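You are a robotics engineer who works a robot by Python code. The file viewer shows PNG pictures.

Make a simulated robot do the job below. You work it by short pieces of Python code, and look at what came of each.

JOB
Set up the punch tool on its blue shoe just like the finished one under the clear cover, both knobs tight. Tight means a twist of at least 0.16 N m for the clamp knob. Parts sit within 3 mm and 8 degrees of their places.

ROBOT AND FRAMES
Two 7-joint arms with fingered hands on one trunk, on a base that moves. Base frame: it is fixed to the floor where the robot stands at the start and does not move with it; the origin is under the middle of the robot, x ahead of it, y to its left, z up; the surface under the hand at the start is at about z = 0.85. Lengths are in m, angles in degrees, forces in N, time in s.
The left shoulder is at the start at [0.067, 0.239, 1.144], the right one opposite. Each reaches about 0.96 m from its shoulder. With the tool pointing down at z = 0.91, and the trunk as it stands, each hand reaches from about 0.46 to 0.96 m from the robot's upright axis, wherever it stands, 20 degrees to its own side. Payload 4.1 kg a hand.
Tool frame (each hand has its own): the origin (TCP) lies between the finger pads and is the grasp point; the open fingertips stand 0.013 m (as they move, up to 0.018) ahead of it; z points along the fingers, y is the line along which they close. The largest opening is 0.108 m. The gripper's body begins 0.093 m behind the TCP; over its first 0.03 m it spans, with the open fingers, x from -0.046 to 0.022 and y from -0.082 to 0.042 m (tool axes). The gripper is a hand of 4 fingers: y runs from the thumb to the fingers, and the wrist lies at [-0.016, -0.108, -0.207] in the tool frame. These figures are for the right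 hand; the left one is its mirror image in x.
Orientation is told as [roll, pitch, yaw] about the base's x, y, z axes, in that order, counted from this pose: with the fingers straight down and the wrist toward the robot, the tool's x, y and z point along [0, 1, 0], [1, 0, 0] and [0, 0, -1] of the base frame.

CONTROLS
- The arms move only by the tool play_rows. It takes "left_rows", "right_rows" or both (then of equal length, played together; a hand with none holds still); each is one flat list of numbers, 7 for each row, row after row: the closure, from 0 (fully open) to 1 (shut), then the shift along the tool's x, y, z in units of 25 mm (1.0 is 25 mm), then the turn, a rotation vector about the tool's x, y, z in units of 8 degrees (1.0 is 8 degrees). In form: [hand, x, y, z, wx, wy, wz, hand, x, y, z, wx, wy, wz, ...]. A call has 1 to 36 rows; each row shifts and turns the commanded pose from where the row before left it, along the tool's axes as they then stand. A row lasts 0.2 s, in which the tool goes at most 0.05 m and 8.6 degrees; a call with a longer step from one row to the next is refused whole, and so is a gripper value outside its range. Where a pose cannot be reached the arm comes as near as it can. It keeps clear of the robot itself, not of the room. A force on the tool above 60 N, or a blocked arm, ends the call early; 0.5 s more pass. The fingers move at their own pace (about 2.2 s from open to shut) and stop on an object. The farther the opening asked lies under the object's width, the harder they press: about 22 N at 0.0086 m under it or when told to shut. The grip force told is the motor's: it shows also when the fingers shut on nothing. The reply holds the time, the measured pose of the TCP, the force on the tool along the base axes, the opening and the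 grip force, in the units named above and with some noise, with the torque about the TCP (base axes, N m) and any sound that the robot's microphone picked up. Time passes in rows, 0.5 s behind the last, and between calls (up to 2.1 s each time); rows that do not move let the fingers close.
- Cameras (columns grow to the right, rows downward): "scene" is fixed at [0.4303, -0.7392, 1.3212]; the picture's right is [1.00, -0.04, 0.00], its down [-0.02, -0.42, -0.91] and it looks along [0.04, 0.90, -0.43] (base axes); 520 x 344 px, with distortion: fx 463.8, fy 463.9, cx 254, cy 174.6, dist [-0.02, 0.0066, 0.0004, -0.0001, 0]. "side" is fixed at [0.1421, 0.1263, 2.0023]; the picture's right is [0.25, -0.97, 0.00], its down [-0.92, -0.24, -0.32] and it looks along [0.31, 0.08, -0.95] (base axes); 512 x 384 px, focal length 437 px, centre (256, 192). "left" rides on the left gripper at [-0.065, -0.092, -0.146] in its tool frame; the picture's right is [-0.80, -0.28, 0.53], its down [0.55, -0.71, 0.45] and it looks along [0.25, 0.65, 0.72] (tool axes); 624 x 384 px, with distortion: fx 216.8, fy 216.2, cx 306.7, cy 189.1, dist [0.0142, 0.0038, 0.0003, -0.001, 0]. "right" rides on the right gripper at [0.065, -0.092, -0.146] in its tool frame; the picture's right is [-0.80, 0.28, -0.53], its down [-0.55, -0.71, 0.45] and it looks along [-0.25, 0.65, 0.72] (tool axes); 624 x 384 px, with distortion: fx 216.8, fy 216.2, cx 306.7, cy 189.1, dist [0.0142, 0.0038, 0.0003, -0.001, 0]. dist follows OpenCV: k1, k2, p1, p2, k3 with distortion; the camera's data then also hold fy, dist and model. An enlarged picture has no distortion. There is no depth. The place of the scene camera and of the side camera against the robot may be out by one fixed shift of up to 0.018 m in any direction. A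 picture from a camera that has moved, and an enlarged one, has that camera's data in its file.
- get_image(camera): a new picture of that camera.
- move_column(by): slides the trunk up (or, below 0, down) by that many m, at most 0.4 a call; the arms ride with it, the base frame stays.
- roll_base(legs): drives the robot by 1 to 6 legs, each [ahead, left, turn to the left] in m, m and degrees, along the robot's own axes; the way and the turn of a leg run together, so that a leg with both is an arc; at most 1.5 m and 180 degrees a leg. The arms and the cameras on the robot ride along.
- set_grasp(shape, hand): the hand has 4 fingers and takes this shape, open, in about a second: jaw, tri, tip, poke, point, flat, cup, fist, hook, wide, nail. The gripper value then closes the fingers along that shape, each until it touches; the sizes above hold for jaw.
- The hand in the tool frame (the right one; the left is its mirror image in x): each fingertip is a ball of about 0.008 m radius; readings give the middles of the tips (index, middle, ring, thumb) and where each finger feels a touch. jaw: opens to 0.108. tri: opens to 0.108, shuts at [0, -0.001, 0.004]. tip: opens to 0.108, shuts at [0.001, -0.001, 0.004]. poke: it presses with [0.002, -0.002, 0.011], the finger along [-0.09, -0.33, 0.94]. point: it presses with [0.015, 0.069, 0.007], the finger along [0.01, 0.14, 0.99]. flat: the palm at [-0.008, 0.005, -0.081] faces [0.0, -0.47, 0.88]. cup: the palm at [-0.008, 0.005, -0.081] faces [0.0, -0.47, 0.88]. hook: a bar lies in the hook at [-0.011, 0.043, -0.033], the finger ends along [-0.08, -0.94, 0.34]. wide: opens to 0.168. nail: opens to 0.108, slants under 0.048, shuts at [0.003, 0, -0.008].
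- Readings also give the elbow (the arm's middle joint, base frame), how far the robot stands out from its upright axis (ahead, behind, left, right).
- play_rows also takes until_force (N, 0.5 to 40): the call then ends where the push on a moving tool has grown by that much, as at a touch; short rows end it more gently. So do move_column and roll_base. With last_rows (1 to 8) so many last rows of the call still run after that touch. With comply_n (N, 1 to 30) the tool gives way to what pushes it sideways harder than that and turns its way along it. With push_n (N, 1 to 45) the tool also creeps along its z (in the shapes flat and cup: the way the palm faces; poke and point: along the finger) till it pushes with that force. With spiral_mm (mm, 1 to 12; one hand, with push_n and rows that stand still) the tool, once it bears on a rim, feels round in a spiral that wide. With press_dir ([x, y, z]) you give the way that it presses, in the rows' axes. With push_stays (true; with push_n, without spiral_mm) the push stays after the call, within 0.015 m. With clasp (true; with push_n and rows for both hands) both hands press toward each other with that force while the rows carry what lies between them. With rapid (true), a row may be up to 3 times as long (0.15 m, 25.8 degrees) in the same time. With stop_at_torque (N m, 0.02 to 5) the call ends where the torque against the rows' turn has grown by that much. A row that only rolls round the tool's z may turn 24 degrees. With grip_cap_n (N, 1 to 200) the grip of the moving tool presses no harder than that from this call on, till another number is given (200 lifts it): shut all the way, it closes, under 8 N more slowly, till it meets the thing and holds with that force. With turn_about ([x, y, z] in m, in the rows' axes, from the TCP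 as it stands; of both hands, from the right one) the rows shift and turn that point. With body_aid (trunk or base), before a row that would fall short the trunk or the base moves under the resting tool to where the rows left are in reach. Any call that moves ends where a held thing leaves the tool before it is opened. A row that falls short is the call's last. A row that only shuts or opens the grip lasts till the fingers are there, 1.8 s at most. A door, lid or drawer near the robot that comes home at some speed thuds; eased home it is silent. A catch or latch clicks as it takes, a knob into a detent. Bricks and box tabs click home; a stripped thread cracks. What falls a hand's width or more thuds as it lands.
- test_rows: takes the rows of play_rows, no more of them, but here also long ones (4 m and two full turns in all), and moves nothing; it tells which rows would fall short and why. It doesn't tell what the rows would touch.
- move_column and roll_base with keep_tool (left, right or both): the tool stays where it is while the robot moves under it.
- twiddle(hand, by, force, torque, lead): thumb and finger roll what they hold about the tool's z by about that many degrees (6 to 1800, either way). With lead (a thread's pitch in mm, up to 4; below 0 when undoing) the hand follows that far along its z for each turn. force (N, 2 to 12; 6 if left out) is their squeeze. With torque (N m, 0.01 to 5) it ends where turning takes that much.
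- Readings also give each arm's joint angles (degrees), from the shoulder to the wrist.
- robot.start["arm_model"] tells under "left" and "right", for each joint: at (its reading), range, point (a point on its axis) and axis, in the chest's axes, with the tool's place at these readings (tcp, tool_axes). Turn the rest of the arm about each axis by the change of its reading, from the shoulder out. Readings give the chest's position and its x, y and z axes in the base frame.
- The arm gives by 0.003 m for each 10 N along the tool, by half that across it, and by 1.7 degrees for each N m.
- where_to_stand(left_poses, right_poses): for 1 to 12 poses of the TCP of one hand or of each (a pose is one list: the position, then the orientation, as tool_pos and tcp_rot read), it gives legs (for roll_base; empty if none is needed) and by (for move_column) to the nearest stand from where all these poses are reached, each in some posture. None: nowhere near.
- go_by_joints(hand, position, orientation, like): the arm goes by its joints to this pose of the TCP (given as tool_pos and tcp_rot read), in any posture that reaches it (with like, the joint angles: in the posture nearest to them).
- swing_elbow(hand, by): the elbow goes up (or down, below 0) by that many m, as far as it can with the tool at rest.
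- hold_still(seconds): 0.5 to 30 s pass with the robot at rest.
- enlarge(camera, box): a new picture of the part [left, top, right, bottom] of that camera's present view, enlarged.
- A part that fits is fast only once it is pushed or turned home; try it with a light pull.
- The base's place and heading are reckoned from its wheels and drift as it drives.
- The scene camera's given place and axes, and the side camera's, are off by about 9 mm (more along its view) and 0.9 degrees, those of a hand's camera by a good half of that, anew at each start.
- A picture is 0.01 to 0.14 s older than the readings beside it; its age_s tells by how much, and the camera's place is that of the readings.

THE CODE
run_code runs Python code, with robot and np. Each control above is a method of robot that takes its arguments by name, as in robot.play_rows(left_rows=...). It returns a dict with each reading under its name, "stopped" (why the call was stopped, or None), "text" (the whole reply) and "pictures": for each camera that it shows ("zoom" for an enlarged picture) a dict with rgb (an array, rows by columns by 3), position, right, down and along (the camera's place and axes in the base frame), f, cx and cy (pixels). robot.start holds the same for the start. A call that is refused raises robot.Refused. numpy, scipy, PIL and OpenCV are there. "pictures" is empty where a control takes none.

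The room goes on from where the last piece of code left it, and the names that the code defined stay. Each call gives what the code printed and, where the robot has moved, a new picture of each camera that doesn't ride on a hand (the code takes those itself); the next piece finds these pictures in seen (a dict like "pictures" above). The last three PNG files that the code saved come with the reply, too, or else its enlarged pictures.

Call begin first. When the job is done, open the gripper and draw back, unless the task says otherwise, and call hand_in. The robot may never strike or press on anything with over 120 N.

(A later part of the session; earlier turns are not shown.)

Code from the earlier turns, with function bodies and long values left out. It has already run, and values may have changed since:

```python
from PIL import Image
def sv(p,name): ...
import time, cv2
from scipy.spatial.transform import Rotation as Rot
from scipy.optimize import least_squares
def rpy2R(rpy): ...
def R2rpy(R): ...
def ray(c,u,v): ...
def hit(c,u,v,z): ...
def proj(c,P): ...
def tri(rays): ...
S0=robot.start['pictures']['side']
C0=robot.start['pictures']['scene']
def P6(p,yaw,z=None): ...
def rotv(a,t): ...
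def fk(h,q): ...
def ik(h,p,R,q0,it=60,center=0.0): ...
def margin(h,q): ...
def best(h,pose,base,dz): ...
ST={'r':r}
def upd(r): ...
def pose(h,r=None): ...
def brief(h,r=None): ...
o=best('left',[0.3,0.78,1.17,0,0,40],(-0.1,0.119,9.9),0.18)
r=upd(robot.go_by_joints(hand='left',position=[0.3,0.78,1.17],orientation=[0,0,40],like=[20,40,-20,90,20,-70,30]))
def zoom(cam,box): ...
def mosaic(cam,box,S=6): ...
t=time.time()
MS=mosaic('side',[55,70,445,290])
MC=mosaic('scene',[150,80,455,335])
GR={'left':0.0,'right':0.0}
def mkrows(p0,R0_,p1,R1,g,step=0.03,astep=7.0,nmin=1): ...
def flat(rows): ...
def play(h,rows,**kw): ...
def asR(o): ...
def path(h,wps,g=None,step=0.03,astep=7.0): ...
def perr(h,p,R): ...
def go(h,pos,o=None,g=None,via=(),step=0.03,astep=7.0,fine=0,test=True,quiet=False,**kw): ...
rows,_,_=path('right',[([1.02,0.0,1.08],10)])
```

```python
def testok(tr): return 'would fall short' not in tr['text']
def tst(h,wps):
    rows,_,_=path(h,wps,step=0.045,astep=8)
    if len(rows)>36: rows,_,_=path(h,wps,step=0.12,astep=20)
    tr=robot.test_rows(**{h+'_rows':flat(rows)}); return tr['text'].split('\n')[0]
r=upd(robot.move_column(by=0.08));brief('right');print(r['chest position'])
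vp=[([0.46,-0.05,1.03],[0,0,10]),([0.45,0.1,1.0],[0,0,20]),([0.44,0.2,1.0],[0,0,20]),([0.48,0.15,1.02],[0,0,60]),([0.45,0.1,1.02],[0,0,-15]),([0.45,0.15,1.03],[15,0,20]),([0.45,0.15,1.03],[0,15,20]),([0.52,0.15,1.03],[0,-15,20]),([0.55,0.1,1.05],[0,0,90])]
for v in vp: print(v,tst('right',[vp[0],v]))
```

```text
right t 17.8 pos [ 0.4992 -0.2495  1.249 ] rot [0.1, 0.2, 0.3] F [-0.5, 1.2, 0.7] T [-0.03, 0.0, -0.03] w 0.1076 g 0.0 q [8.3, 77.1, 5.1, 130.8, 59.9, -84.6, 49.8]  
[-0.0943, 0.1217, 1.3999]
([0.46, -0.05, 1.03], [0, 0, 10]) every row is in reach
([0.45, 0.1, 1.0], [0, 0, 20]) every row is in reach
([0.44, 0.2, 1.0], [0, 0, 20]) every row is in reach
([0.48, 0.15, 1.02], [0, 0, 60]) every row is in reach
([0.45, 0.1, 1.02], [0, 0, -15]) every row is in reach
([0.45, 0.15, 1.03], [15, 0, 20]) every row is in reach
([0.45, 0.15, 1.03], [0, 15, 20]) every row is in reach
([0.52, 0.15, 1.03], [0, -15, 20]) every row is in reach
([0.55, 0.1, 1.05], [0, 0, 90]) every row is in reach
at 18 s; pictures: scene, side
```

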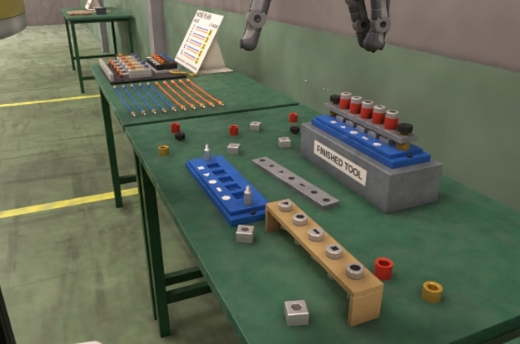

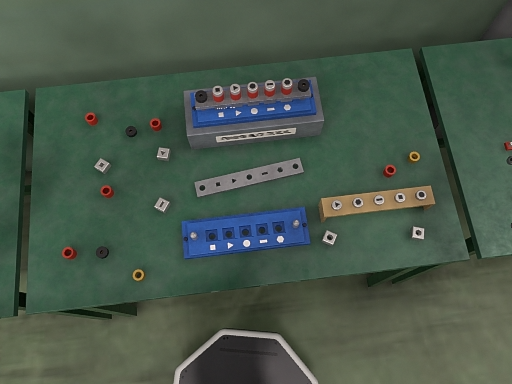

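```python
def snap(h,box=None):
    p=robot.get_image(camera=h)['pictures'][h] if box is None else zoom(h,box)
    p=dict(p);p['cam']=h
    if h in('left','right'): p['tp'],p['tR']=pose(h)
    return p
def still(s=0.5): return upd(robot.hold_still(seconds=s))
CAL=[]
for v in vp:
    go('right',v[0],v[1],quiet=True);still()
    CAL.append([snap('right'),snap('right',[0,192,312,384])])
    brief('right')
def sheet(ims,nc,name,scale=1):
    h=max(i.shape[0] for i in ims);w=max(i.shape[1] for i in ims);nr=(len(ims)+nc-1)//nc
    out=np.zeros((nr*h,nc*w,3),np.uint8)
    for k,i in enumerate(ims): out[(k//nc)*h:(k//nc)*h+i.shape[0],(k%nc)*w:(k%nc)*w+i.shape[1]]=i
    im=Image.fromarray(out)
    if scale!=1: im=im.resize((int(im.width*scale),int(im.height*scale)),Image.LANCZOS)
    im.save(name)
sheet([c[0]['rgb'] for c in CAL],3,'a.png',0.8)
for c in CAL:
    p=c[0];print(p['tR'].T@(p['position']-p['tp']),p['tR'].T@p['right'],p['tR'].T@p['along'],c[1]['f'],c[1]['cx'],c[1]['cy'])
```

```text
right t 21.0 pos [ 0.4609 -0.0508  1.0312] rot [-0.1, -0.2, 9.7] F [-0.06, -0.28, 0.22] T [0.0, 0.03, 0.01] w 0.1076 g 0.0 q [13.6, 49.7, -36.7, 131.9, 17.0, -82.4, 57.6]  
right t 23.2 pos [0.4508 0.1001 1.0007] rot [-0.1, 0.2, 20.0] F [-0.13, 0.16, -0.1] T [-0.06, 0.01, 0.02] w 0.1076 g 0.0 q [23.7, 33.5, -51.0, 123.1, 9.9, -85.1, 55.7]  
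right t 25.0 pos [0.4426 0.2011 1.0002] rot [-0.1, 0.2, 20.0] F [0.16, -0.24, 0.23] T [0.0, -0.02, 0.03] w 0.1076 g 0.0 q [29.8, 20.9, -56.9, 115.0, 5.1, -90.3, 59.3]  
right t 27.2 pos [0.4774 0.1494 1.0184] rot [-0.3, -0.3, 60.0] F [0.04, -0.21, -0.02] T [-0.02, -0.02, 0.0] w 0.1076 g 0.0 q [37.2, 40.8, -54.3, 117.4, 40.7, -63.7, 22.3]  
right t 30.3 pos [0.4516 0.0999 1.0202] rot [0.3, 0.1, -14.9] F [0.26, 0.3, 0.24] T [-0.01, -0.01, 0.03] w 0.1076 g 0.0 q [25.5, 21.4, -50.3, 119.3, -3.5, -110.9, 79.1]  
right t 32.7 pos [0.4502 0.1496 1.0318] rot [14.9, -0.1, 19.8] F [-0.43, 0.28, -0.08] T [0.02, 0.01, -0.01] w 0.1076 g 0.0 q [23.8, 30.8, -45.6, 124.2, 18.3, -79.5, 59.4]  
right t 34.4 pos [0.4486 0.1506 1.0288] rot [0.0, 15.3, 20.4] F [0.42, -0.07, 0.46] T [0.0, -0.04, 0.01] w 0.1076 g 0.1 q [36.6, 26.8, -49.9, 117.1, 29.5, -100.3, 57.8]  
right t 36.3 pos [0.5207 0.1485 1.0286] rot [0.1, -15.0, 19.8] F [0.03, -0.2, 0.01] T [-0.02, 0.06, -0.04] w 0.1076 g 0.0 q [28.9, 31.0, -54.3, 114.6, -2.6, -73.6, 61.3]  
right t 39.3 pos [0.55   0.0997 1.052 ] rot [-0.3, 0.3, 89.8] F [0.52, 0.14, 0.39] T [-0.03, 0.0, 0.02] w 0.1076 g 0.0 q [60.7, 53.1, -68.4, 101.1, 92.3, -48.6, -27.8]  
[ 0.0652 -0.0902 -0.1463] [-0.7982  0.2825 -0.5318] [-0.2485  0.6501  0.7182] 435.9 602.1 -5.4
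[ 0.0659 -0.0904 -0.1453] [-0.7989  0.2843 -0.5301] [-0.244   0.6522  0.7177] 435.9 602.1 -5.4
[ 0.0642 -0.0948 -0.1453] [-0.7984  0.2835 -0.5312] [-0.2453  0.6526  0.717 ] 435.9 602.1 -5.4
[ 0.0639 -0.0915 -0.1472] [-0.7983  0.2829 -0.5317] [-0.2494  0.6481  0.7196] 435.9 602.1 -5.4
[ 0.0651 -0.0914 -0.1458] [-0.7986  0.2828 -0.5313] [-0.2481  0.6496  0.7186] 435.9 602.1 -5.4
[ 0.0659 -0.0927 -0.145 ] [-0.7963  0.2837 -0.5342] [-0.2511  0.6485  0.7186] 435.9 602.1 -5.4
[ 0.0655 -0.0917 -0.1456] [-0.7986  0.2827 -0.5313] [-0.2491  0.6484  0.7194] 435.9 602.1 -5.4
[ 0.0662 -0.091  -0.1482] [-0.799   0.2801 -0.5321] [-0.2506  0.6493  0.7181] 435.9 602.1 -5.4
[ 0.0649 -0.0925 -0.1442] [-0.7984  0.2817 -0.5321] [-0.2488  0.6504  0.7176] 435.9 602.1 -5.4
at 39 s; pictures: scene, side, a.png
```

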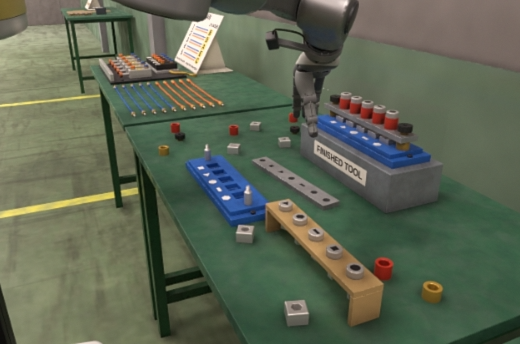

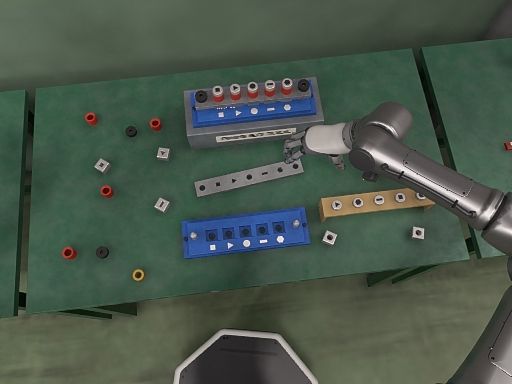

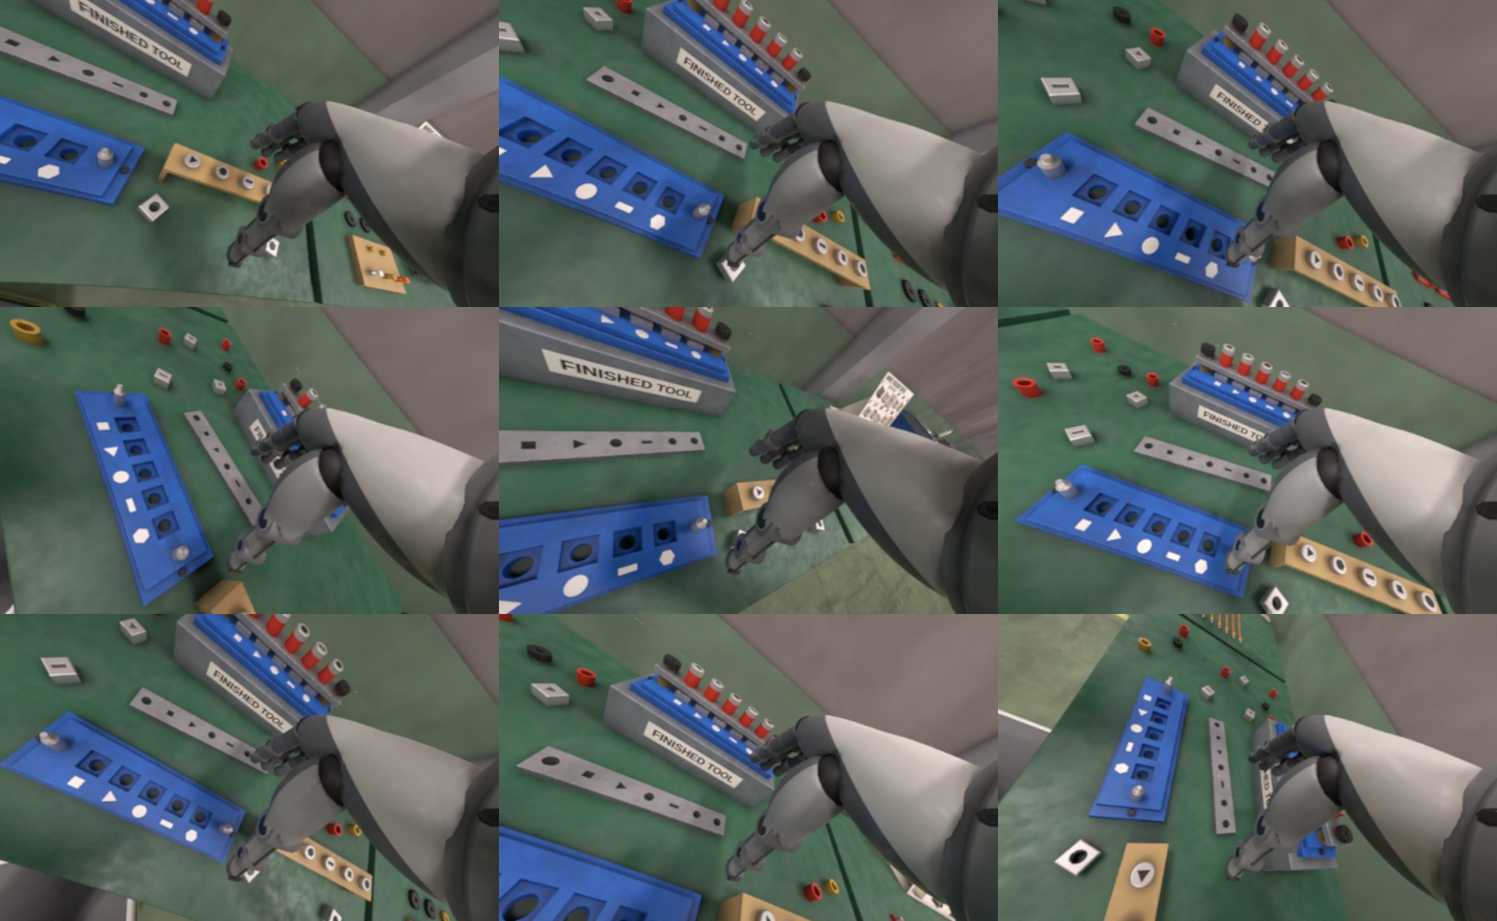

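```python
PARK={'right':([0.50,-0.28,1.12],0),'left':([0.30,0.75,1.10],40)}
go('right',*PARK['right'],via=[([0.5,0.0,1.08],30)])
vl=[([0.35,0.55,1.03],[0,0,30]),([0.38,0.38,1.0],[0,0,20]),([0.42,0.26,1.0],[0,0,20]),([0.45,0.33,1.02],[0,0,-20]),([0.40,0.35,1.02],[0,0,55]),([0.40,0.33,1.03],[-15,0,20]),([0.40,0.33,1.03],[0,15,20]),([0.47,0.35,1.03],[0,-15,20]),([0.47,0.45,1.05],[0,0,-50]),([0.45,0.65,1.0],[0,0,20]),([0.27,0.68,1.0],[0,0,50])]
for v in vl:
    try: go('left',v[0],v[1],quiet=True)
    except RuntimeError: continue
    still()
    CAL.append([snap('left'),snap('left',[312,192,624,384])])
    brief('left')
sheet([c[0]['rgb'] for c in CAL[9:]],3,'a.png',0.8)
```

```text
right t 44.3 pos [ 0.4988 -0.2804  1.1166] rot [0.0, 0.3, 0.1] F [0.3, 0.2, 0.1] T [0.02, -0.04, 0.0] w 0.1076 g 0.1 q [19.5, 100.6, -48.7, 125.8, 39.1, -40.8, 75.5]  
    ["right joints allow a turn about the tool's z of: [110.0, -20.0]"]
left t 47.9 pos [0.3479 0.5494 1.0301] rot [-0.1, 0.2, 29.9] F [0.23, 0.18, -0.24] T [0.03, 0.0, 0.01] w 0.1075 g 0.0 q [7.7, 51.8, -29.2, 131.0, 14.7, -88.3, 68.6]  
left t 50.2 pos [0.3814 0.3799 0.9992] rot [0.4, 0.0, 20.0] F [0.27, -0.17, -0.02] T [0.03, 0.01, -0.02] w 0.1075 g 0.1 q [18.3, 34.4, -48.7, 126.6, 1.6, -96.0, 69.2]  
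left t 52.2 pos [0.4194 0.2598 1.0007] rot [-0.1, 0.1, 20.0] F [0.37, -0.16, -0.31] T [0.01, -0.01, 0.0] w 0.1075 g 0.0 q [27.2, 18.8, -56.3, 115.7, -2.7, -102.5, 73.3]  
left t 54.2 pos [0.4501 0.3306 1.0205] rot [-0.2, -0.2, -20.1] F [-0.29, 0.18, 0.32] T [0.02, 0.02, -0.03] w 0.1075 g 0.0 q [31.5, 40.8, -50.7, 120.2, 28.0, -71.4, 39.8]  
left t 57.4 pos [0.3996 0.3483 1.0189] rot [0.0, -0.3, 54.8] F [-0.14, 0.26, 0.06] T [0.01, -0.01, 0.01] w 0.1075 g 0.0 q [16.7, 2.8, -34.7, 111.3, -28.0, -115.0, 69.9]  
left t 59.6 pos [0.4006 0.3319 1.0303] rot [-15.1, 0.0, 20.3] F [-0.1, 0.27, -0.05] T [-0.02, 0.0, 0.0] w 0.1075 g 0.1 q [10.4, 16.5, -32.4, 127.5, -0.1, -91.9, 55.9]  
left t 61.4 pos [0.4011 0.329  1.0323] rot [0.1, 15.0, 20.0] F [-0.02, 0.43, 0.1] T [0.02, 0.0, 0.04] w 0.1075 g 0.0 q [22.7, 13.6, -33.1, 119.2, 8.1, -114.6, 52.6]  
left t 63.3 pos [0.4676 0.3498 1.028 ] rot [-0.1, -15.0, 20.0] F [-0.07, 0.27, 0.25] T [0.0, 0.04, 0.0] w 0.1075 g 0.1 q [19.0, 20.0, -43.5, 114.6, -17.4, -86.7, 59.9]  
left t 66.3 pos [0.4704 0.4509 1.0491] rot [0.1, 0.1, -50.2] F [0.28, -0.32, 0.11] T [-0.01, 0.0, -0.01] w 0.1075 g 0.1 q [36.6, 56.2, -41.5, 109.8, 73.3, -59.1, -11.9]  
left t 70.0 pos [0.4507 0.6499 1.0013] rot [0.0, 0.1, 20.1] F [-0.01, 0.27, 0.22] T [-0.03, 0.0, -0.04] w 0.1075 g 0.1 q [17.1, 53.8, -27.3, 104.8, 28.6, -65.8, 48.6]  
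left t 72.5 pos [0.2694 0.6795 0.9997] rot [0.1, 0.2, 50.1] F [-0.2, -0.09, 0.08] T [0.0, -0.01, 0.01] w 0.1075 g 0.2 q [-9.4, 55.3, -14.6, 125.7, 12.9, -82.3, 75.9]
at 73 s; pictures: scene, side, a.png
```

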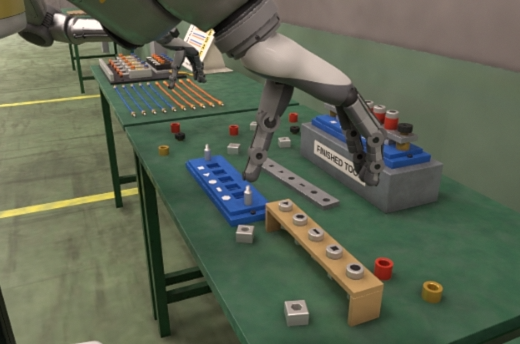

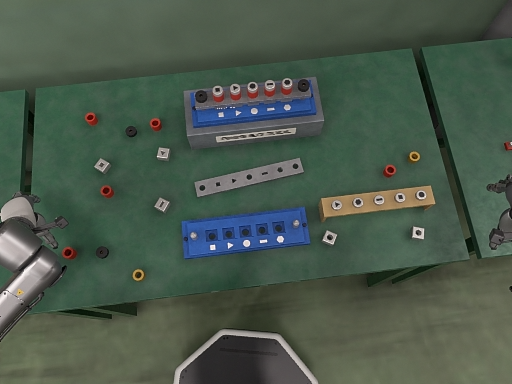

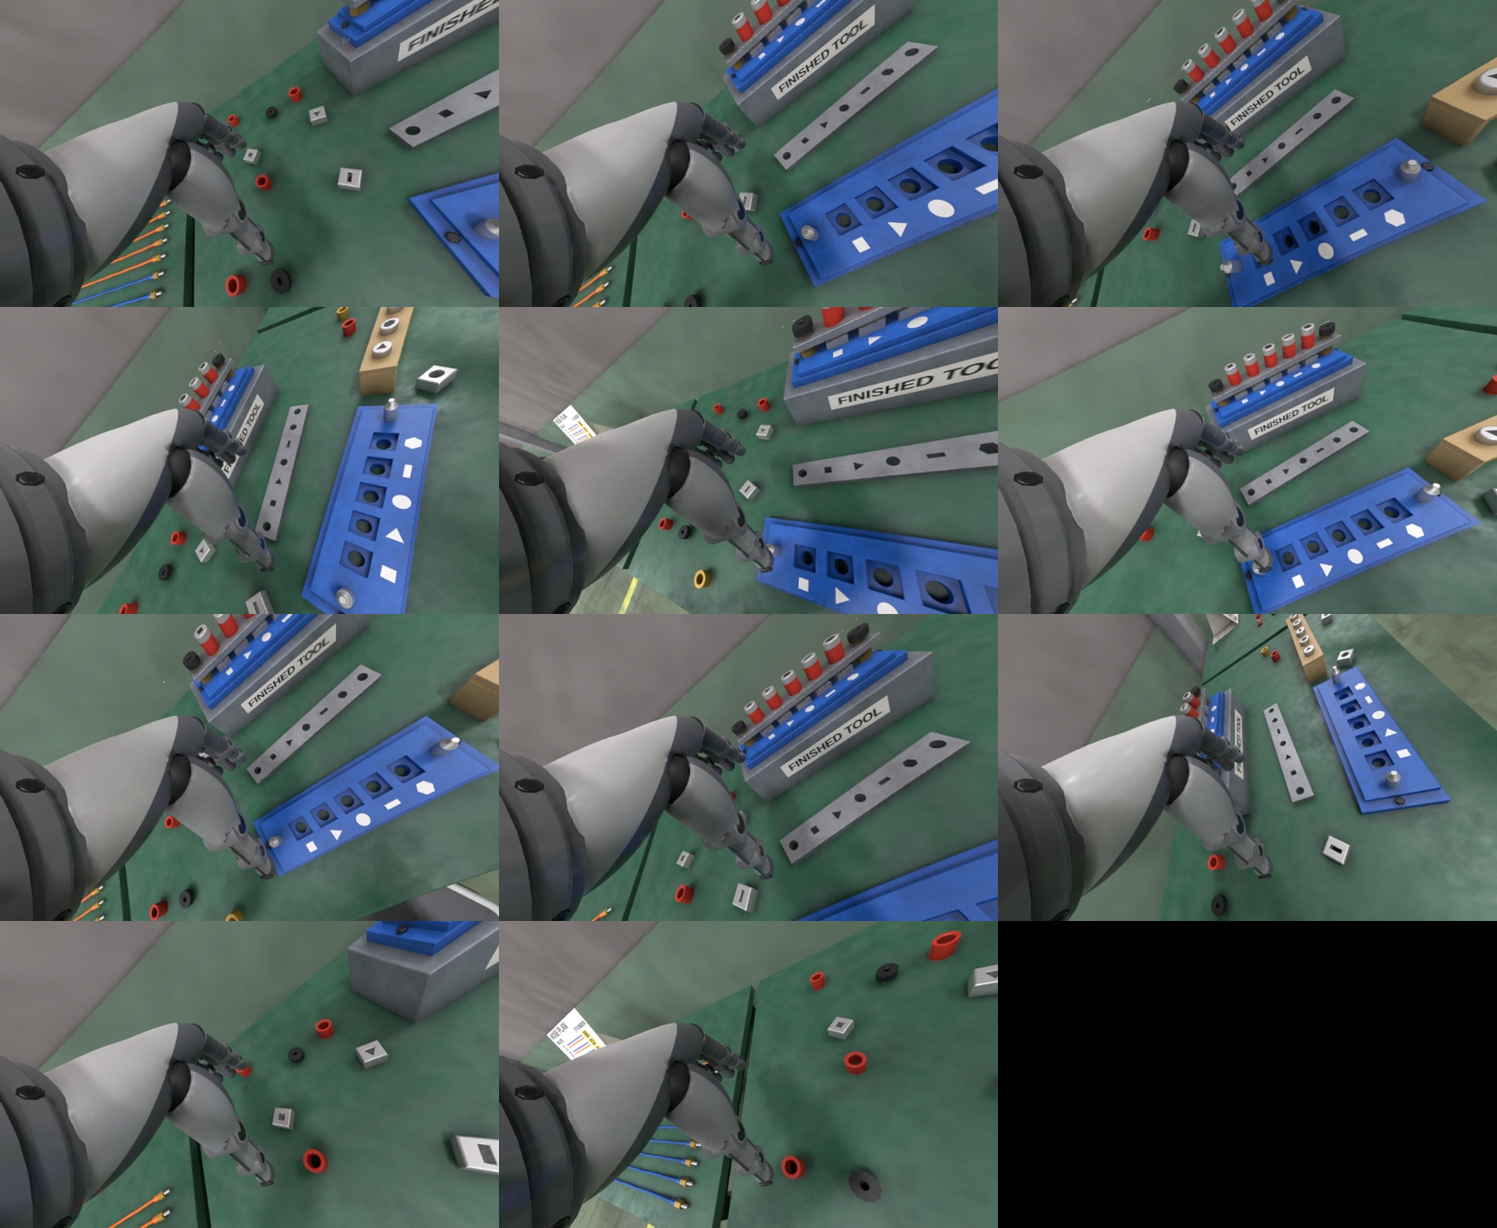

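```python
def rect(c,P,half,res=0.0003,yaw=0.0):
    # top-down view round P in the plane z=P[2]; picture up = direction yaw, right = yaw-90
    hx,hy=(half,half) if np.isscalar(half) else half
    nx,ny=int(hx/res),int(hy/res)
    a=np.radians(yaw);up=np.array([np.cos(a),np.sin(a),0]);rt=np.array([np.sin(a),-np.cos(a),0])
    gx,gy=np.meshgrid(np.arange(-nx,nx+1)*res,np.arange(-ny,ny+1)*res)
    W=np.array(P)+gx[...,None]*rt-gy[...,None]*up
    uv=proj(c,W.reshape(-1,3)).reshape(gx.shape+(2,)).astype(np.float32)
    im=cv2.remap(c['rgb'],uv[...,0],uv[...,1],cv2.INTER_CUBIC,borderValue=(255,0,255))
    return im,(lambda u,v:np.array(P)+(u-nx)*res*rt-(v-ny)*res*up)
def blob(c,P,kind,rad=0.012,area=None,res=0.0003):
    if (np.array(P)-c['position'])@c['along']<0.05: return None
    im,f=rect(c,P,rad+0.016,res)
    g=im[...,0].astype(float)
    n=im.shape[0]//2
    mag=(im[...,0]>250)&(im[...,1]<5)
    yy,xx=np.mgrid[-n:n+1,-n:n+1];rr=np.hypot(xx,yy)*res
    if kind=='w':
        lo=np.percentile(g[rr<rad+0.008],30);hi=np.percentile(g[rr<rad+0.005],96);m=g>(lo+hi)/2
    else:
        lo=np.percentile(g[rr<rad+0.003],3);hi=np.percentile(g[rr<min(rad+0.003,0.011)],80) if rad<0.008 else np.percentile(g[rr<rad],80);m=g<(lo+hi)/2
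    if hi-lo<35: return None
    k,lab,st,ce=cv2.connectedComponentsWithStats(m.astype(np.uint8))
    bestb=None
    for i in range(1,k):
        x,y,w,h,a=st[i];a=a*res*res*1e6
        if x==0 or y==0 or x+w==im.shape[1] or y+h==im.shape[0] or a<30 or a>400: continue
        if (cv2.dilate((lab==i).astype(np.uint8),np.ones((7,7)))[mag]).any(): continue
        if area and abs(a/area-1)>0.25: continue
        d=np.hypot(*(ce[i]-n))*res
        if d<rad and (bestb is None or d<bestb[0]): bestb=(d,f(*ce[i]),a)
    return bestb
def dS(x,y): return (x*1.5,y*1.5)
LM={}
for nm,z,kind,pp in (('s',0.872,'w',[(631,709),(700,701),(766,693),(834,685),(901,677)]),('p',0.858,'d',[(589,471),(652,457),(715,443),(777,428),(839,413),(901,399),(962,385)]),('f',0.93,'w',[(664,178),(732,171),(797,164),(863,157),(929,149)]),('k',0.91,'d',[(1128,538),(1212,528),(1297,518),(1382,508),(1466,498)])):
    for i,q in enumerate(pp):
        P=hit(MS,*dS(*q),z);b=blob(MS,P,kind,0.006)
        LM[nm+str(i)]=dict(P=b[1],kind=kind,area=b[2]);print(nm,i,b[1],round(b[2]))
ims=[]
for c in [CAL[1][0],CAL[3][0],CAL[10][0],CAL[14][0],MC,MS]:
    im,f=rect(c,[0.47,0.22,0.865],(0.2,0.14),0.0008,20);ims.append(im)
sheet(ims,3,'a.png')
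```

```text
s 0 [0.338  0.2948 0.872 ] 168
s 1 [0.3544 0.2532 0.872 ] 127
s 2 [0.3709 0.2117 0.872 ] 257
s 3 [0.3873 0.1701 0.872 ] 133
s 4 [0.4038 0.1286 0.872 ] 242
Traceback (most recent call last):
  File "code16", line 39, in <module>
    LM[nm+str(i)]=dict(P=b[1],kind=kind,area=b[2]);print(nm,i,b[1],round(b[2]))
                         ~^^^
TypeError: 'NoneType' object is not subscriptable
at 73 s; pictures: none, as the robot has not moved
```

```python
def blob(c,P,kind,rad=0.012,area=None,res=0.0003):
    if (np.array(P)-c['position'])@c['along']<0.05: return None
    im,f=rect(c,P,rad+0.016,res)
    g=im[...,0].astype(float)
    n=im.shape[0]//2
    mag=(im[...,0]>250)&(im[...,1]<5)
    yy,xx=np.mgrid[-n:n+1,-n:n+1];rr=np.hypot(xx,yy)*res
    if kind=='w':
        lo=np.percentile(g[rr<rad+0.008],30);hi=np.percentile(g[rr<rad+0.005],96);m=g>(lo+hi)/2
    else:
        w_=rr<max(rad,0.012);lo=np.percentile(g[w_],4);hi=np.percentile(g[w_],75);m=g<(lo+hi)/2
    if hi-lo<30: return None
    k,lab,st,ce=cv2.connectedComponentsWithStats(m.astype(np.uint8))
    bestb=None
    for i in range(1,k):
        x,y,w,h,a=st[i];a=a*res*res*1e6
        if x==0 or y==0 or x+w==im.shape[1] or y+h==im.shape[0] or a<30 or a>400: continue
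        if (cv2.dilate((lab==i).astype(np.uint8),np.ones((7,7)))[mag]).any(): continue
        if area and abs(a/area-1)>0.25: continue
        d=np.hypot(*(ce[i]-n))*res
        if d<rad and (bestb is None or d<bestb[0]): bestb=(d,f(*ce[i]),a)
    return bestb
LM={}
for nm,z,kind,pp in (('s',0.872,'w',[(631,709),(700,701),(766,693),(834,685),(901,677)]),('p',0.858,'d',[(589,471),(652,457),(715,443),(777,428),(839,413),(901,399),(962,385)]),('f',0.93,'w',[(664,178),(732,171),(797,164),(863,157),(929,149)]),('k',0.91,'d',[(1128,538),(1212,528),(1297,518),(1382,508),(1466,498)])):
    for i,q in enumerate(pp):
        P=hit(MS,*dS(*q),z);b=blob(MS,P,kind,0.006)
        LM[nm+str(i)]=dict(P=b[1],kind=kind,area=b[2]);print(nm,i,b[1],round(b[2]))
ims=[]
for c in [CAL[1][0],CAL[3][0],CAL[10][0],CAL[14][0],MC,MS]:
    im,f=rect(c,[0.47,0.22,0.865],(0.2,0.14),0.0008,20);ims.append(im)
sheet(ims,3,'a.png')
```

```text
s 0 [0.338  0.2948 0.872 ] 168
s 1 [0.3544 0.2532 0.872 ] 127
s 2 [0.3709 0.2117 0.872 ] 257
s 3 [0.3873 0.1701 0.872 ] 133
s 4 [0.4038 0.1286 0.872 ] 242
p 0 [0.4932 0.3725 0.858 ] 220
p 1 [0.5146 0.3332 0.858 ] 135
p 2 [0.536 0.294 0.858] 104
p 3 [0.5575 0.2547 0.858 ] 203
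p 4 [0.579  0.2155 0.858 ] 110
p 5 [0.6004 0.1762 0.858 ] 192
p 6 [0.6219 0.1368 0.858 ] 222
f 0 [0.6893 0.3695 0.93  ] 178
f 1 [0.7064 0.3266 0.93  ] 136
f 2 [0.7235 0.2837 0.93  ] 274
f 3 [0.7407 0.2408 0.93  ] 143
f 4 [0.7577 0.1978 0.93  ] 257
k 0 [0.5224 0.0071 0.91  ] 94
k 1 [ 0.5432 -0.0454  0.91  ] 180
k 2 [ 0.5641 -0.0979  0.91  ] 99
k 3 [ 0.5849 -0.1505  0.91  ] 126
k 4 [ 0.6058 -0.203   0.91  ] 194
at 73 s; pictures: a.png
```

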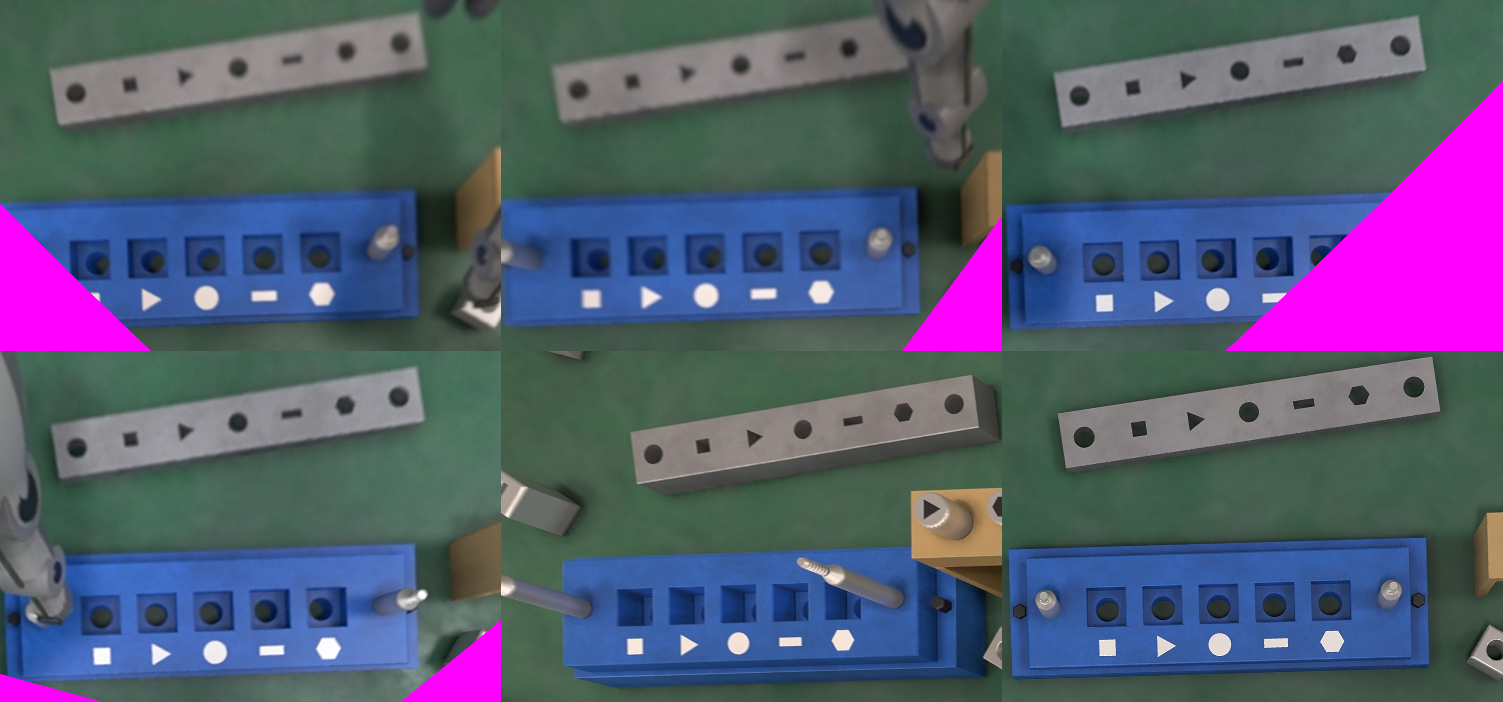

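```python
MC_pts={'s0':(203,352),'s1':(227,378),'s2':(250,407),'s3':(276,438),'s4':(304,471),'p0':(450,321),'p1':(486,344),'p2':(523,368),'p3':(565,393),'p4':(609,420),'p5':(656,449),'p6':(705,480),'f0':(733,168),'f1':(772,188),'f2':(815,209),'f3':(860,232),'f4':(908,256),'k0':(543,493),'k1':(601,546),'k2':(666,605),'k3':(739,673),'k4':(821,750)}
CORR={k:np.zeros(6) for k in('side','scene','left','right')}
NOM={h:None for h in('left','right')}
for h in NOM:
    cs=[c[0] for c in CAL if c[0]['cam']==h]
    NOM[h]=(np.mean([c['tR'].T@(c['position']-c['tp']) for c in cs],0),Rot.from_matrix([c['tR'].T@np.stack([c['right'],c['down'],c['along']],1) for c in cs]).mean().as_matrix())
def cc(c,corr=None,mode=None):
    mode=mode or MODE
    x=(corr or CORR)[c['cam']]
    if mode=='tcp' and 'tp' in c:
        p=c['tp']+c['tR']@NOM[c['cam']][0];R=c['tR']@NOM[c['cam']][1]
    else:
        R=np.stack([c['right'],c['down'],c['along']],1);p=np.array(c['position'])
        U,_,Vt=np.linalg.svd(R);R=U@Vt
    p=p+R@x[:3];R=R@Rot.from_rotvec(x[3:]).as_matrix()
    d=dict(c);d.update(position=p,right=R[:,0],down=R[:,1],along=R[:,2]);return d
MODE='cam'
names=list(LM)
def collect(rad,first=False):
    obs=[]
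    for ci,c in enumerate(VIEWS):
        k=cc(c)
        for n in names:
            L_=LM[n];P=L_['P']
            if c is MC and first: P=hit(k,MC_pts[n][0]*1.5,MC_pts[n][1]*1.5,P[2])
            if first and 'tp' in c and n[0] in 'fk': continue
            uv=proj(k,P)[0];H,W=c['rgb'].shape[:2]
            if not(3<uv[0]<W-3 and 3<uv[1]<H-3): continue
            b=blob(k,P,L_['kind'],0.006 if (c is MC and first) else rad,L_['area'])
            if b: obs.append((ci,n,proj(k,b[1])[0]))
    return obs
VIEWS=[MS,MC]+[c[0] for c in CAL]
def BA(obs,mode,pr=True):
    cams=list(CORR)
    x0=np.r_[np.concatenate([CORR[k] for k in cams]),np.concatenate([LM[n]['P'] for n in names])]
    by={}
    for ci,n,uv in obs: by.setdefault(ci,[]).append((names.index(n),uv))
    def res(x,det=False):
        corr={k:x[6*i:6*i+6] for i,k in enumerate(cams)};P=x[24:].reshape(-1,3);out=[];D={}
        for ci,l in by.items():
            c=VIEWS[ci];k=cc(c,corr,mode);idx=[a for a,b in l];uv=np.array([b for a,b in l])
            e=(proj(k,P[idx])-uv)/c['f']*((P[idx]-k['position'])@k['along'])[:,None]*1000
            D[ci]=e;out.append(e.ravel()*(1.0 if 'tp' in c else 4.0))
        if det: return D
        for k in cams: out.append(corr[k]/np.array([0.015]*3+[0.02]*3)*(0.5 if k in('side','scene') else 1))
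        for g in 'spfk':
            z=P[[i for i,n in enumerate(names) if n[0]==g],2];out.append((z-z.mean())*1000*5)
        return np.concatenate(out)
    s=least_squares(res,x0,loss='soft_l1',f_scale=1.0,x_scale=0.001)
    D=res(s.x,True)
    if pr:
        print(mode,'cost',s.cost)
        print({ci:(len(e),round(float(np.median(np.linalg.norm(e,axis=1))),2)) for ci,e in D.items()})
    return s.x,D
def apply(x):
    for i,k in enumerate(list(CORR)): CORR[k]=x[6*i:6*i+6].copy()
    for i,n in enumerate(names): LM[n]['P']=x[24+3*i:27+3*i].copy()
obs=collect(0.016,True);print(len(obs));x,D=BA(obs,'cam');apply(x)
obs=collect(0.005);print(len(obs));x2,D2=BA(obs,'tcp');x,D=BA(obs,'cam');apply(x)
for k in CORR: print(k,CORR[k][:3]*1000,np.degrees(CORR[k][3:]))
for i,n in enumerate(names): print(n,LM[n]['P'],x2[24+3*i:27+3*i])
```

```text
218
cam cost 61.729019968392144
{0: (22, 0.02), 1: (22, 0.04), 2: (7, 0.13), 3: (11, 1.56), 4: (11, 0.4), 5: (11, 1.37), 6: (9, 0.74), 7: (12, 0.37), 8: (10, 1.35), 9: (7, 0.76), 10: (10, 0.48), 11: (3, 0.32), 12: (10, 0.21), 13: (11, 0.87), 14: (12, 0.19), 15: (7, 0.83), 16: (12, 1.19), 17: (12, 1.67), 18: (7, 0.75), 19: (12, 0.31)}
271
tcp cost 95.23069328462239
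{0: (22, 0.05), 1: (22, 0.04), 2: (11, 0.96), 3: (14, 1.6), 4: (14, 1.51), 5: (8, 0.34), 6: (12, 0.54), 7: (16, 1.34), 8: (15, 0.97), 9: (9, 0.4), 10: (9, 0.56), 11: (3, 0.3), 12: (13, 0.49), 13: (16, 0.66), 14: (17, 0.64), 15: (10, 1.16), 16: (17, 0.64), 17: (15, 1.35), 18: (12, 0.23), 19: (16, 0.91)}
cam cost 85.99887301149451
{0: (22, 0.06), 1: (22, 0.05), 2: (11, 0.27), 3: (14, 1.56), 4: (14, 0.36), 5: (8, 1.74), 6: (12, 0.73), 7: (16, 0.35), 8: (15, 1.25), 9: (9, 1.02), 10: (9, 0.77), 11: (3, 0.52), 12: (13, 0.28), 13: (16, 0.94), 14: (17, 0.2), 15: (10, 0.81), 16: (17, 1.29), 17: (15, 1.56), 18: (12, 0.98), 19: (16, 0.26)}
side [-1.8963  1.888  13.4854] [-0.2263 -0.2762  0.0979]
scene [-1.0234  6.6931  5.6578] [ 1.3835 -0.7764 -0.0655]
left [-3.9277  0.3574 -1.2094] [0.021  0.1783 0.2994]
right [-3.1207  1.039  -0.1528] [0.1136 0.0231 0.3213]
s0 [0.3312 0.2989 0.8764] [0.3315 0.2997 0.8749]
s1 [0.3473 0.2581 0.8764] [0.3475 0.2588 0.8749]
s2 [0.3635 0.2171 0.8764] [0.3635 0.2179 0.8749]
s3 [0.3796 0.1763 0.8765] [0.3795 0.177  0.8749]
s4 [0.3958 0.1354 0.8764] [0.3955 0.136  0.8749]
p0 [0.4836 0.3754 0.8627] [0.4842 0.3754 0.8603]
p1 [0.5047 0.3367 0.8627] [0.5051 0.3368 0.8603]
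p2 [0.5257 0.2981 0.8627] [0.5259 0.2981 0.8603]
p3 [0.5466 0.2595 0.8627] [0.5468 0.2594 0.8603]
p4 [0.5676 0.2208 0.8627] [0.5677 0.2207 0.8604]
p5 [0.5886 0.1822 0.8627] [0.5886 0.1821 0.8603]
p6 [0.6096 0.1436 0.8627] [0.6094 0.1434 0.8603]
f0 [0.6595 0.3642 0.9669] [0.6605 0.364  0.964 ]
f1 [0.6756 0.3233 0.9669] [0.6765 0.3231 0.964 ]
f2 [0.6918 0.2825 0.9668] [0.6925 0.2821 0.964 ]
f3 [0.7079 0.2416 0.9669] [0.7085 0.2413 0.964 ]
f4 [0.724  0.2006 0.9669] [0.7245 0.2002 0.964 ]
k0 [0.5092 0.0169 0.9224] [0.5087 0.0172 0.9205]
k1 [ 0.5293 -0.0343  0.9224] [ 0.5287 -0.034   0.9205]
k2 [ 0.5495 -0.0853  0.9224] [ 0.5486 -0.0852  0.9206]
k3 [ 0.5697 -0.1364  0.9225] [ 0.5687 -0.1364  0.9206]
k4 [ 0.5899 -0.1875  0.9225] [ 0.5887 -0.1876  0.9206]
at 73 s; pictures: none, as the robot has not moved
```

```python
def T_(p,R):
    T=np.eye(4);T[:3,:3]=R;T[:3,3]=p;return T
def chain(cs,targets):
    out=[T_(cs[0]['tp'],cs[0]['tR'])]
    for k in range(1,len(cs)):
        out.append(out[-1]@np.linalg.inv(T_(cs[k-1]['tp'],cs[k-1]['tR']))@T_(np.array(targets[k][0]),rpy2R(targets[k][1])))
    return out
for h,cs,tg in(('right',[c[0] for c in CAL[:9]],vp),('left',[c[0] for c in CAL[9:]],vl)):
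    ch=chain(cs,tg)
    for c,T in zip(cs,ch):
        c['cp'],c['cR']=T[:3,3],T[:3,:3]
        print(h,'meas-cmd',(c['tp']-c['cp'])*1000,np.degrees(Rot.from_matrix(c['tR']@c['cR'].T).as_rotvec()))
by={}
for ci,n,uv in obs: by.setdefault(ci,[]).append((n,uv))
def pnp(c,l):
    P=np.array([LM[n]['P'] for n,_ in l]);uv=np.array([u for _,u in l])
    def f(x):
        k=cc(c,{c['cam']:x},'cam');return (proj(k,P)-uv).ravel()
    s=least_squares(f,CORR[c['cam']],loss='soft_l1',f_scale=0.3,x_scale=0.001)
    return cc(c,{c['cam']:s.x},'cam'),np.median(np.abs(s.fun)),s.x
for ci in range(2,20):
    if len(by[ci])<8: continue
    c=VIEWS[ci];k,e,x=pnp(c,by[ci]);Rk=np.stack([k['right'],k['down'],k['along']],1)
    # implied true tool pose
    pn,Rn=NOM[c['cam']];pn=pn+Rn@CORR[c['cam']][:3];Rn=Rn@Rot.from_rotvec(CORR[c['cam']][3:]).as_matrix()
    Rt=Rk@Rn.T;pt=k['position']-Rt@pn
    k0=cc(c);Rc=np.stack([k0['right'],k0['down'],k0['along']],1)@Rn.T;pc=k0['position']-Rc@pn
    print(ci,c['cam'],round(e,2),'true-meas',np.round((pt-c['tp'])*1000,1),np.round(np.degrees(Rot.from_matrix(Rt@c['tR'].T).as_rotvec()),2),'true-cmd',np.round((pt-c['cp'])*1000,1),np.round(np.degrees(Rot.from_matrix(Rt@c['cR'].T).as_rotvec()),2),'true-cam',np.round((pt-pc)*1000,1),np.round(np.degrees(Rot.from_matrix(Rt@Rc.T).as_rotvec()),2))
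```

```text
right meas-cmd [0. 0. 0.] [0. 0. 0.]
right meas-cmd [0.8 0.1 0.7] [-0.1624  0.1537  0.0002]
right meas-cmd [3.3982 1.1983 0.6459] [-0.3247  0.3075  0.0003]
right meas-cmd [ 0.9045  0.7105 -0.8646] [-0.2149 -0.1023 -0.0013]
right meas-cmd [ 2.5006  0.6169 -0.5282] [ 0.1008 -0.0833  0.0982]
right meas-cmd [2.6006 0.1971 1.3577] [ 0.0405 -0.2115 -0.1017]
right meas-cmd [1.2079 0.7987 0.1572] [-0.0626  0.0701  0.2983]
right meas-cmd [ 1.9135 -0.3281 -1.3293] [0.0285 0.1029 0.1243]
right meas-cmd [ 2.0573 -0.5754  0.5941] [-0.2722 -0.1963 -0.0751]
left meas-cmd [0. 0. 0.] [0. 0. 0.]
left meas-cmd [ 1.4 -0.1 -0.8] [0.3759 0.1368 0.    ]
left meas-cmd [ 0.803  -0.3081 -0.9787] [ 0.2477  0.1966 -0.0003]
left meas-cmd [ 0.9692  0.2087 -0.2799] [-0.0086  0.077  -0.1008]
left meas-cmd [ 0.6025 -1.4032 -1.3154] [ 0.2372 -0.0952 -0.3006]
left meas-cmd [ 1.0881  0.4483 -1.0903] [ 0.1436 -0.1293 -0.0005]
left meas-cmd [ 2.1887 -0.5509  1.2036] [ 0.2344 -0.0963 -0.0265]
left meas-cmd [-0.1975 -0.773  -0.5947] [ 0.1436 -0.1294 -0.0523]
left meas-cmd [ 0.2445  0.07   -1.2382] [ 0.2842 -0.1422 -0.2525]
left meas-cmd [1.9441 0.308  0.9968] [ 0.2499 -0.048  -0.1527]
left meas-cmd [1.4248 0.2952 0.6754] [ 0.1605  0.1571 -0.0533]
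2 right 0.07 true-meas [1.5 0.7 1.2] [-0.17  0.07 -0.05] true-cmd [1.5 0.7 1.2] [-0.17  0.07 -0.05] true-cam [-0.1  0.5  0.7] [-0.17  0.07 -0.04]
3 right 0.05 true-meas [ 1.1  1.5 -0.3] [-0.04 -0.08  0.06] true-cmd [1.9 1.6 0.4] [-0.2   0.07  0.06] true-cam [-0.2 -0.4  0.2] [-0.24 -0.03 -0.13]
4 right 0.05 true-meas [-1.8 -0.7 -0.4] [-0.   -0.07  0.06] true-cmd [1.6 0.5 0.3] [-0.33  0.24  0.06] true-cam [0.3 0.6 0. ] [-0.15  0.05 -0.1 ]
5 right 0.05 true-meas [-0.6 -0.6  0.9] [-0.06 -0.12 -0.06] true-cmd [0.3 0.1 0.1] [-0.28 -0.22 -0.06] true-cam [-1.8  0.3 -0.2] [ 0.06 -0.15  0.01]
6 right 0.06 true-meas [0.1 0.6 0.8] [-0.13  0.07 -0.01] true-cmd [2.6 1.3 0.2] [-0.03 -0.01  0.09] true-cam [-0.3  0.8  0.9] [-0.16  0.06 -0.  ]
7 right 0.04 true-meas [-0.9  0.2 -0.6] [-0.23  0.1   0.01] true-cmd [1.7 0.4 0.8] [-0.19 -0.11 -0.09] true-cam [0.3 0.3 0.1] [ 0.01  0.08 -0.02]
8 right 0.04 true-meas [ 0.5  0.1 -0. ] [-0.19  0.   -0.06] true-cmd [1.8 0.9 0.1] [-0.25  0.07  0.24] true-cam [0.9 0.  0.4] [-0.14 -0.08  0.  ]
9 right 0.03 true-meas [-0.5  0.8  2.1] [-0.14  0.12 -0.25] true-cmd [1.4 0.5 0.7] [-0.11  0.23 -0.13] true-cam [-0.2  0.2 -0.4] [-0.17  0.12 -0.07]
10 right 0.02 true-meas [-1.6 -0.1 -0.4] [-0.1  -0.36 -0.1 ] true-cmd [ 0.5 -0.7  0.2] [-0.38 -0.55 -0.17] true-cam [-1.9  0.5  1.2] [-0.16 -0.35 -0.06]
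12 left 0.03 true-meas [-0.4 -0.2  0.7] [ 0.12 -0.18  0.02] true-cmd [ 1.  -0.3 -0.1] [ 0.5  -0.05  0.02] true-cam [-0.3  0.   0.2] [ 0.08 -0.06  0.01]
13 left 0.06 true-meas [ 0.  -0.2 -0.4] [0.14 0.01 0.04] true-cmd [ 0.8 -0.5 -1.4] [0.39 0.21 0.04] true-cam [-0.7  0.6 -0.1] [ 0.   -0.05  0.03]
14 left 0.05 true-meas [-0.3 -0.5 -0.2] [ 0.02 -0.04 -0.01] true-cmd [ 0.7 -0.3 -0.4] [ 0.01  0.04 -0.11] true-cam [ 0.1 -0.2  0.3] [0.07 0.02 0.  ]
15 left 0.05 true-meas [0.3 0.6 0.6] [ 0.05 -0.08  0.09] true-cmd [ 0.9 -0.8 -0.7] [ 0.29 -0.17 -0.21] true-cam [ 0.  -0.2  0.7] [ 0.2  -0.06  0.06]
16 left 0.04 true-meas [-0.4 -0.8  0.9] [ 0.   -0.09  0.02] true-cmd [ 0.7 -0.4 -0.2] [ 0.15 -0.22  0.02] true-cam [ 0.8 -0.5 -0. ] [ 0.09 -0.17 -0.08]
17 left 0.04 true-meas [-1.2  0.  -1.8] [ 0.09 -0.13  0.  ] true-cmd [ 1.  -0.5 -0.6] [ 0.33 -0.23 -0.03] true-cam [-1.  -1.2  0.1] [-0.03 -0.17  0.  ]
18 left 0.04 true-meas [ 0.3 -0.1  1. ] [0.12 0.02 0.06] true-cmd [ 0.1 -0.9  0.4] [ 0.26 -0.11  0.01] true-cam [-0.6 -0.3 -0.6] [0.07 0.02 0.14]
19 left 0.04 true-meas [ 0.1 -0.1  1.4] [0.04 0.07 0.14] true-cmd [ 0.3 -0.   0.1] [ 0.32 -0.07 -0.12] true-cam [-0.3 -0.2  0.3] [ 0.09 -0.01  0.07]
at 73 s; pictures: none, as the robot has not moved
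```

```python
from scipy.sparse import lil_matrix
def camR(c):
    R=np.stack([c['right'],c['down'],c['along']],1);U,_,Vt=np.linalg.svd(R);return U@Vt
def setcam(c,p,R):
    d=dict(c);d.update(position=p,right=R[:,0],down=R[:,1],along=R[:,2]);return d
RV=lambda v:Rot.from_rotvec(v).as_matrix()
LV=lambda R:Rot.from_matrix(R).as_rotvec()
hv=[ci for ci in range(2,len(VIEWS)) if ci in by]
cams=list(CORR);nL=len(names)
def unpack(x):
    corr={k:x[6*i:6*i+6] for i,k in enumerate(cams)};P=x[24:24+3*nL].reshape(-1,3);o=24+3*nL
    off={'left':x[o:o+6],'right':x[o+6:o+12]};dv=x[o+12:].reshape(-1,6);return corr,P,off,dv
def res2(x):
    corr,P,off,dv=unpack(x);out=[]
    for ci in (0,1):
        c=VIEWS[ci];k=cc(c,corr,'cam');idx=[names.index(n) for n,_ in by[ci]];uv=np.array([u for _,u in by[ci]])
        out.append(((proj(k,P[idx])-uv)/0.2).ravel())
    for j,ci in enumerate(hv):
        c=VIEWS[ci];h=c['cam'];pt=c['tp']+dv[j,:3];Rt=RV(dv[j,3:])@c['tR']
        pn,Rn=NOM[h];pe=pn+Rn@corr[h][:3];Re=Rn@RV(corr[h][3:])
        k=setcam(c,pt+Rt@pe,Rt@Re);idx=[names.index(n) for n,_ in by[ci]];uv=np.array([u for _,u in by[ci]])
        out.append(((proj(k,P[idx])-uv)/0.12).ravel())
        out.append(np.r_[dv[j,:3]/0.0009,np.degrees(dv[j,3:])/0.13])
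        out.append(np.r_[(pt+Rt@pn-c['position'])/0.0009,np.degrees(LV(Rt@Rn@camR(c).T))/0.13])
        out.append(np.r_[(pt-c['cp']-off[h][:3])/0.0005,np.degrees(LV(Rt@c['cR'].T)-off[h][3:])/0.16])
    for g in 'spfk':
        z=P[[i for i,n in enumerate(names) if n[0]==g],2];out.append((z-z.mean())/0.00005)
    I=names.index
    out.append(np.array([np.linalg.norm(P[I('p0')]-P[I('p6')])-0.264,np.linalg.norm(P[I('k0')]-P[I('k4')])-0.22])/0.0002)
    for k in cams: out.append(corr[k]/np.array([0.01]*3+[0.02]*3))
    return np.concatenate(out)
x0=np.r_[x,np.zeros(12+6*len(hv))]
t=time.time();s=least_squares(res2,x0,loss='soft_l1',f_scale=2.0,x_scale=0.001,max_nfev=25);print(time.time()-t,s.cost,len(s.fun))
corr,P,off,dv=unpack(s.x);apply(s.x)
sd=np.sqrt(np.diag(np.linalg.inv(s.jac.T@s.jac)))
for i,k in enumerate(CORR): print(k,CORR[k][:3]*1000,np.degrees(CORR[k][3:]),'sd',sd[6*i:6*i+3]*1000)
for n in ('s0','s4','p0','p6','f0','k0','k4'): print(n,LM[n]['P'])
print(sd[24:27]*1000,off)
KS=cc(MS);KC=cc(MC)
HE={h:(NOM[h][0]+NOM[h][1]@CORR[h][:3],NOM[h][1]@RV(CORR[h][3:])) for h in NOM}
print(HE)
```

```text
Traceback (most recent call last):
  File "code20", line 34, in <module>
    t=time.time();s=least_squares(res2,x0,loss='soft_l1',f_scale=2.0,x_scale=0.001,max_nfev=25);print(time.time()-t,s.cost,len(s.fun))
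                    ~~~~~~~~~~~~~^^^^^^^^^^^^^^^^^^^^^^^^^^^^^^^^^^^^^^^^^^^^^^^^^^^^^^^^^^^^^^
  File "code20", line 20, in res2
    c=VIEWS[ci];h=c['cam'];pt=c['tp']+dv[j,:3];Rt=RV(dv[j,3:])@c['tR']
                                      ~~^^^^^^
IndexError: index 4 is out of bounds for axis 0 with size 4
at 73 s; pictures: none, as the robot has not moved
```

```python
x0=np.r_[np.concatenate([CORR[k] for k in cams]),np.concatenate([LM[n]['P'] for n in names]),np.zeros(12+6*len(hv))]
t=time.time();s=least_squares(res2,x0,loss='soft_l1',f_scale=2.0,x_scale=0.001,max_nfev=25);print(time.time()-t,s.cost,len(s.fun))
corr,P,off,dv=unpack(s.x);apply(s.x)
sd=np.sqrt(np.diag(np.linalg.inv(s.jac.T@s.jac)))
for i,k in enumerate(CORR): print(k,CORR[k][:3]*1000,np.degrees(CORR[k][3:]),'sd',sd[6*i:6*i+3]*1000)
for n in ('s0','s4','p0','p6','f0','k0','k4'): print(n,LM[n]['P'])
print(sd[24:27]*1000,off)
KS=cc(MS);KC=cc(MC)
HE={h:(NOM[h][0]+NOM[h][1]@CORR[h][:3],NOM[h][1]@RV(CORR[h][3:])) for h in NOM}
print(HE)
d=LM['s4']['P']-LM['s0']['P'];YS=np.degrees(np.arctan2(d[1],d[0]))+90
d=LM['p6']['P']-LM['p0']['P'];YP=np.degrees(np.arctan2(d[1],d[0]))+90
d=LM['k4']['P']-LM['k0']['P'];YK=np.degrees(np.arctan2(d[1],d[0]))+90
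print(YS,YP,YK)
def UV(yaw):
    a=np.radians(yaw);return np.array([np.sin(a),-np.cos(a),0]),np.array([np.cos(a),np.sin(a),0])
U_,V_=UV(YS);Z_=np.array([0,0,1.])
def grid(im,res,stepmm=5,major=2):
    im=im.copy();H,W=im.shape[:2];cx,cy=W//2,H//2;ov=im.copy()
    s=stepmm/1000/res
    for k in range(-int(cx/s),int(cx/s)+1):
        x=int(round(cx+k*s));cv2.line(ov,(x,0),(x,H),(255,255,0) if k==0 else ((255,255,255) if k%major==0 else (150,150,150)),1)
    for k in range(-int(cy/s),int(cy/s)+1):
        y=int(round(cy+k*s));cv2.line(ov,(0,y),(W,y),(255,255,0) if k==0 else ((255,255,255) if k%major==0 else (150,150,150)),1)
    return cv2.addWeighted(ov,0.35,im,0.65,0)
Pc=LM['s2']['P']+V_*0.028
a,_=rect(KS,Pc,(0.17,0.06),0.00022,YS);b,_=rect(KC,Pc,(0.17,0.06),0.00022,YS)
sheet([grid(a,0.00022),grid(b,0.00022)],1,'a.png')
```

```text
22.677058696746826 135.04785048830996 914
side [-2.5881  0.4717 12.1312] [-0.3007 -0.2571  0.1384] sd [0.9828 1.3407 0.8776]
scene [-1.4818  5.0565  4.5506] [ 1.3195 -0.7712  0.071 ] sd [1.2027 0.82   0.6982]
left [-4.4069  0.1518 -1.9002] [0.0009 0.194  0.3245] sd [0.4808 0.4459 0.577 ]
right [-3.7099 -0.7187 -1.1344] [-0.1283  0.0771  0.2572] sd [0.4721 0.4582 0.5824]
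s0 [0.3308 0.2993 0.8771]
s4 [0.3952 0.1356 0.8771]
p0 [0.4835 0.3757 0.8629]
p6 [0.6093 0.1437 0.8628]
f0 [0.6597 0.3646 0.9668]
k0 [0.5087 0.017  0.923 ]
k4 [ 0.5894 -0.1876  0.923 ]
[0.3033 0.3133 0.7447] {'left': array([ 0.0008, -0.    , -0.0005,  0.0036,  0.0001, -0.0012]), 'right': array([ 0.0018,  0.0001,  0.0001, -0.0015, -0.    ,  0.0006])}
{'left': (array([-0.0625, -0.0922, -0.1496]), array([[-0.7953,  0.5538,  0.2465],
       [-0.2893, -0.7042,  0.6484],
       [ 0.5327,  0.4444,  0.7203]])), 'right': (array([ 0.0688, -0.0931, -0.145 ]), array([[-0.8004, -0.5445, -0.2506],
       [ 0.2787, -0.7082,  0.6487],
       [-0.5307,  0.4494,  0.7186]]))}
21.49403730958157 28.46665855120886 21.50941145061691
at 73 s; pictures: a.png
```

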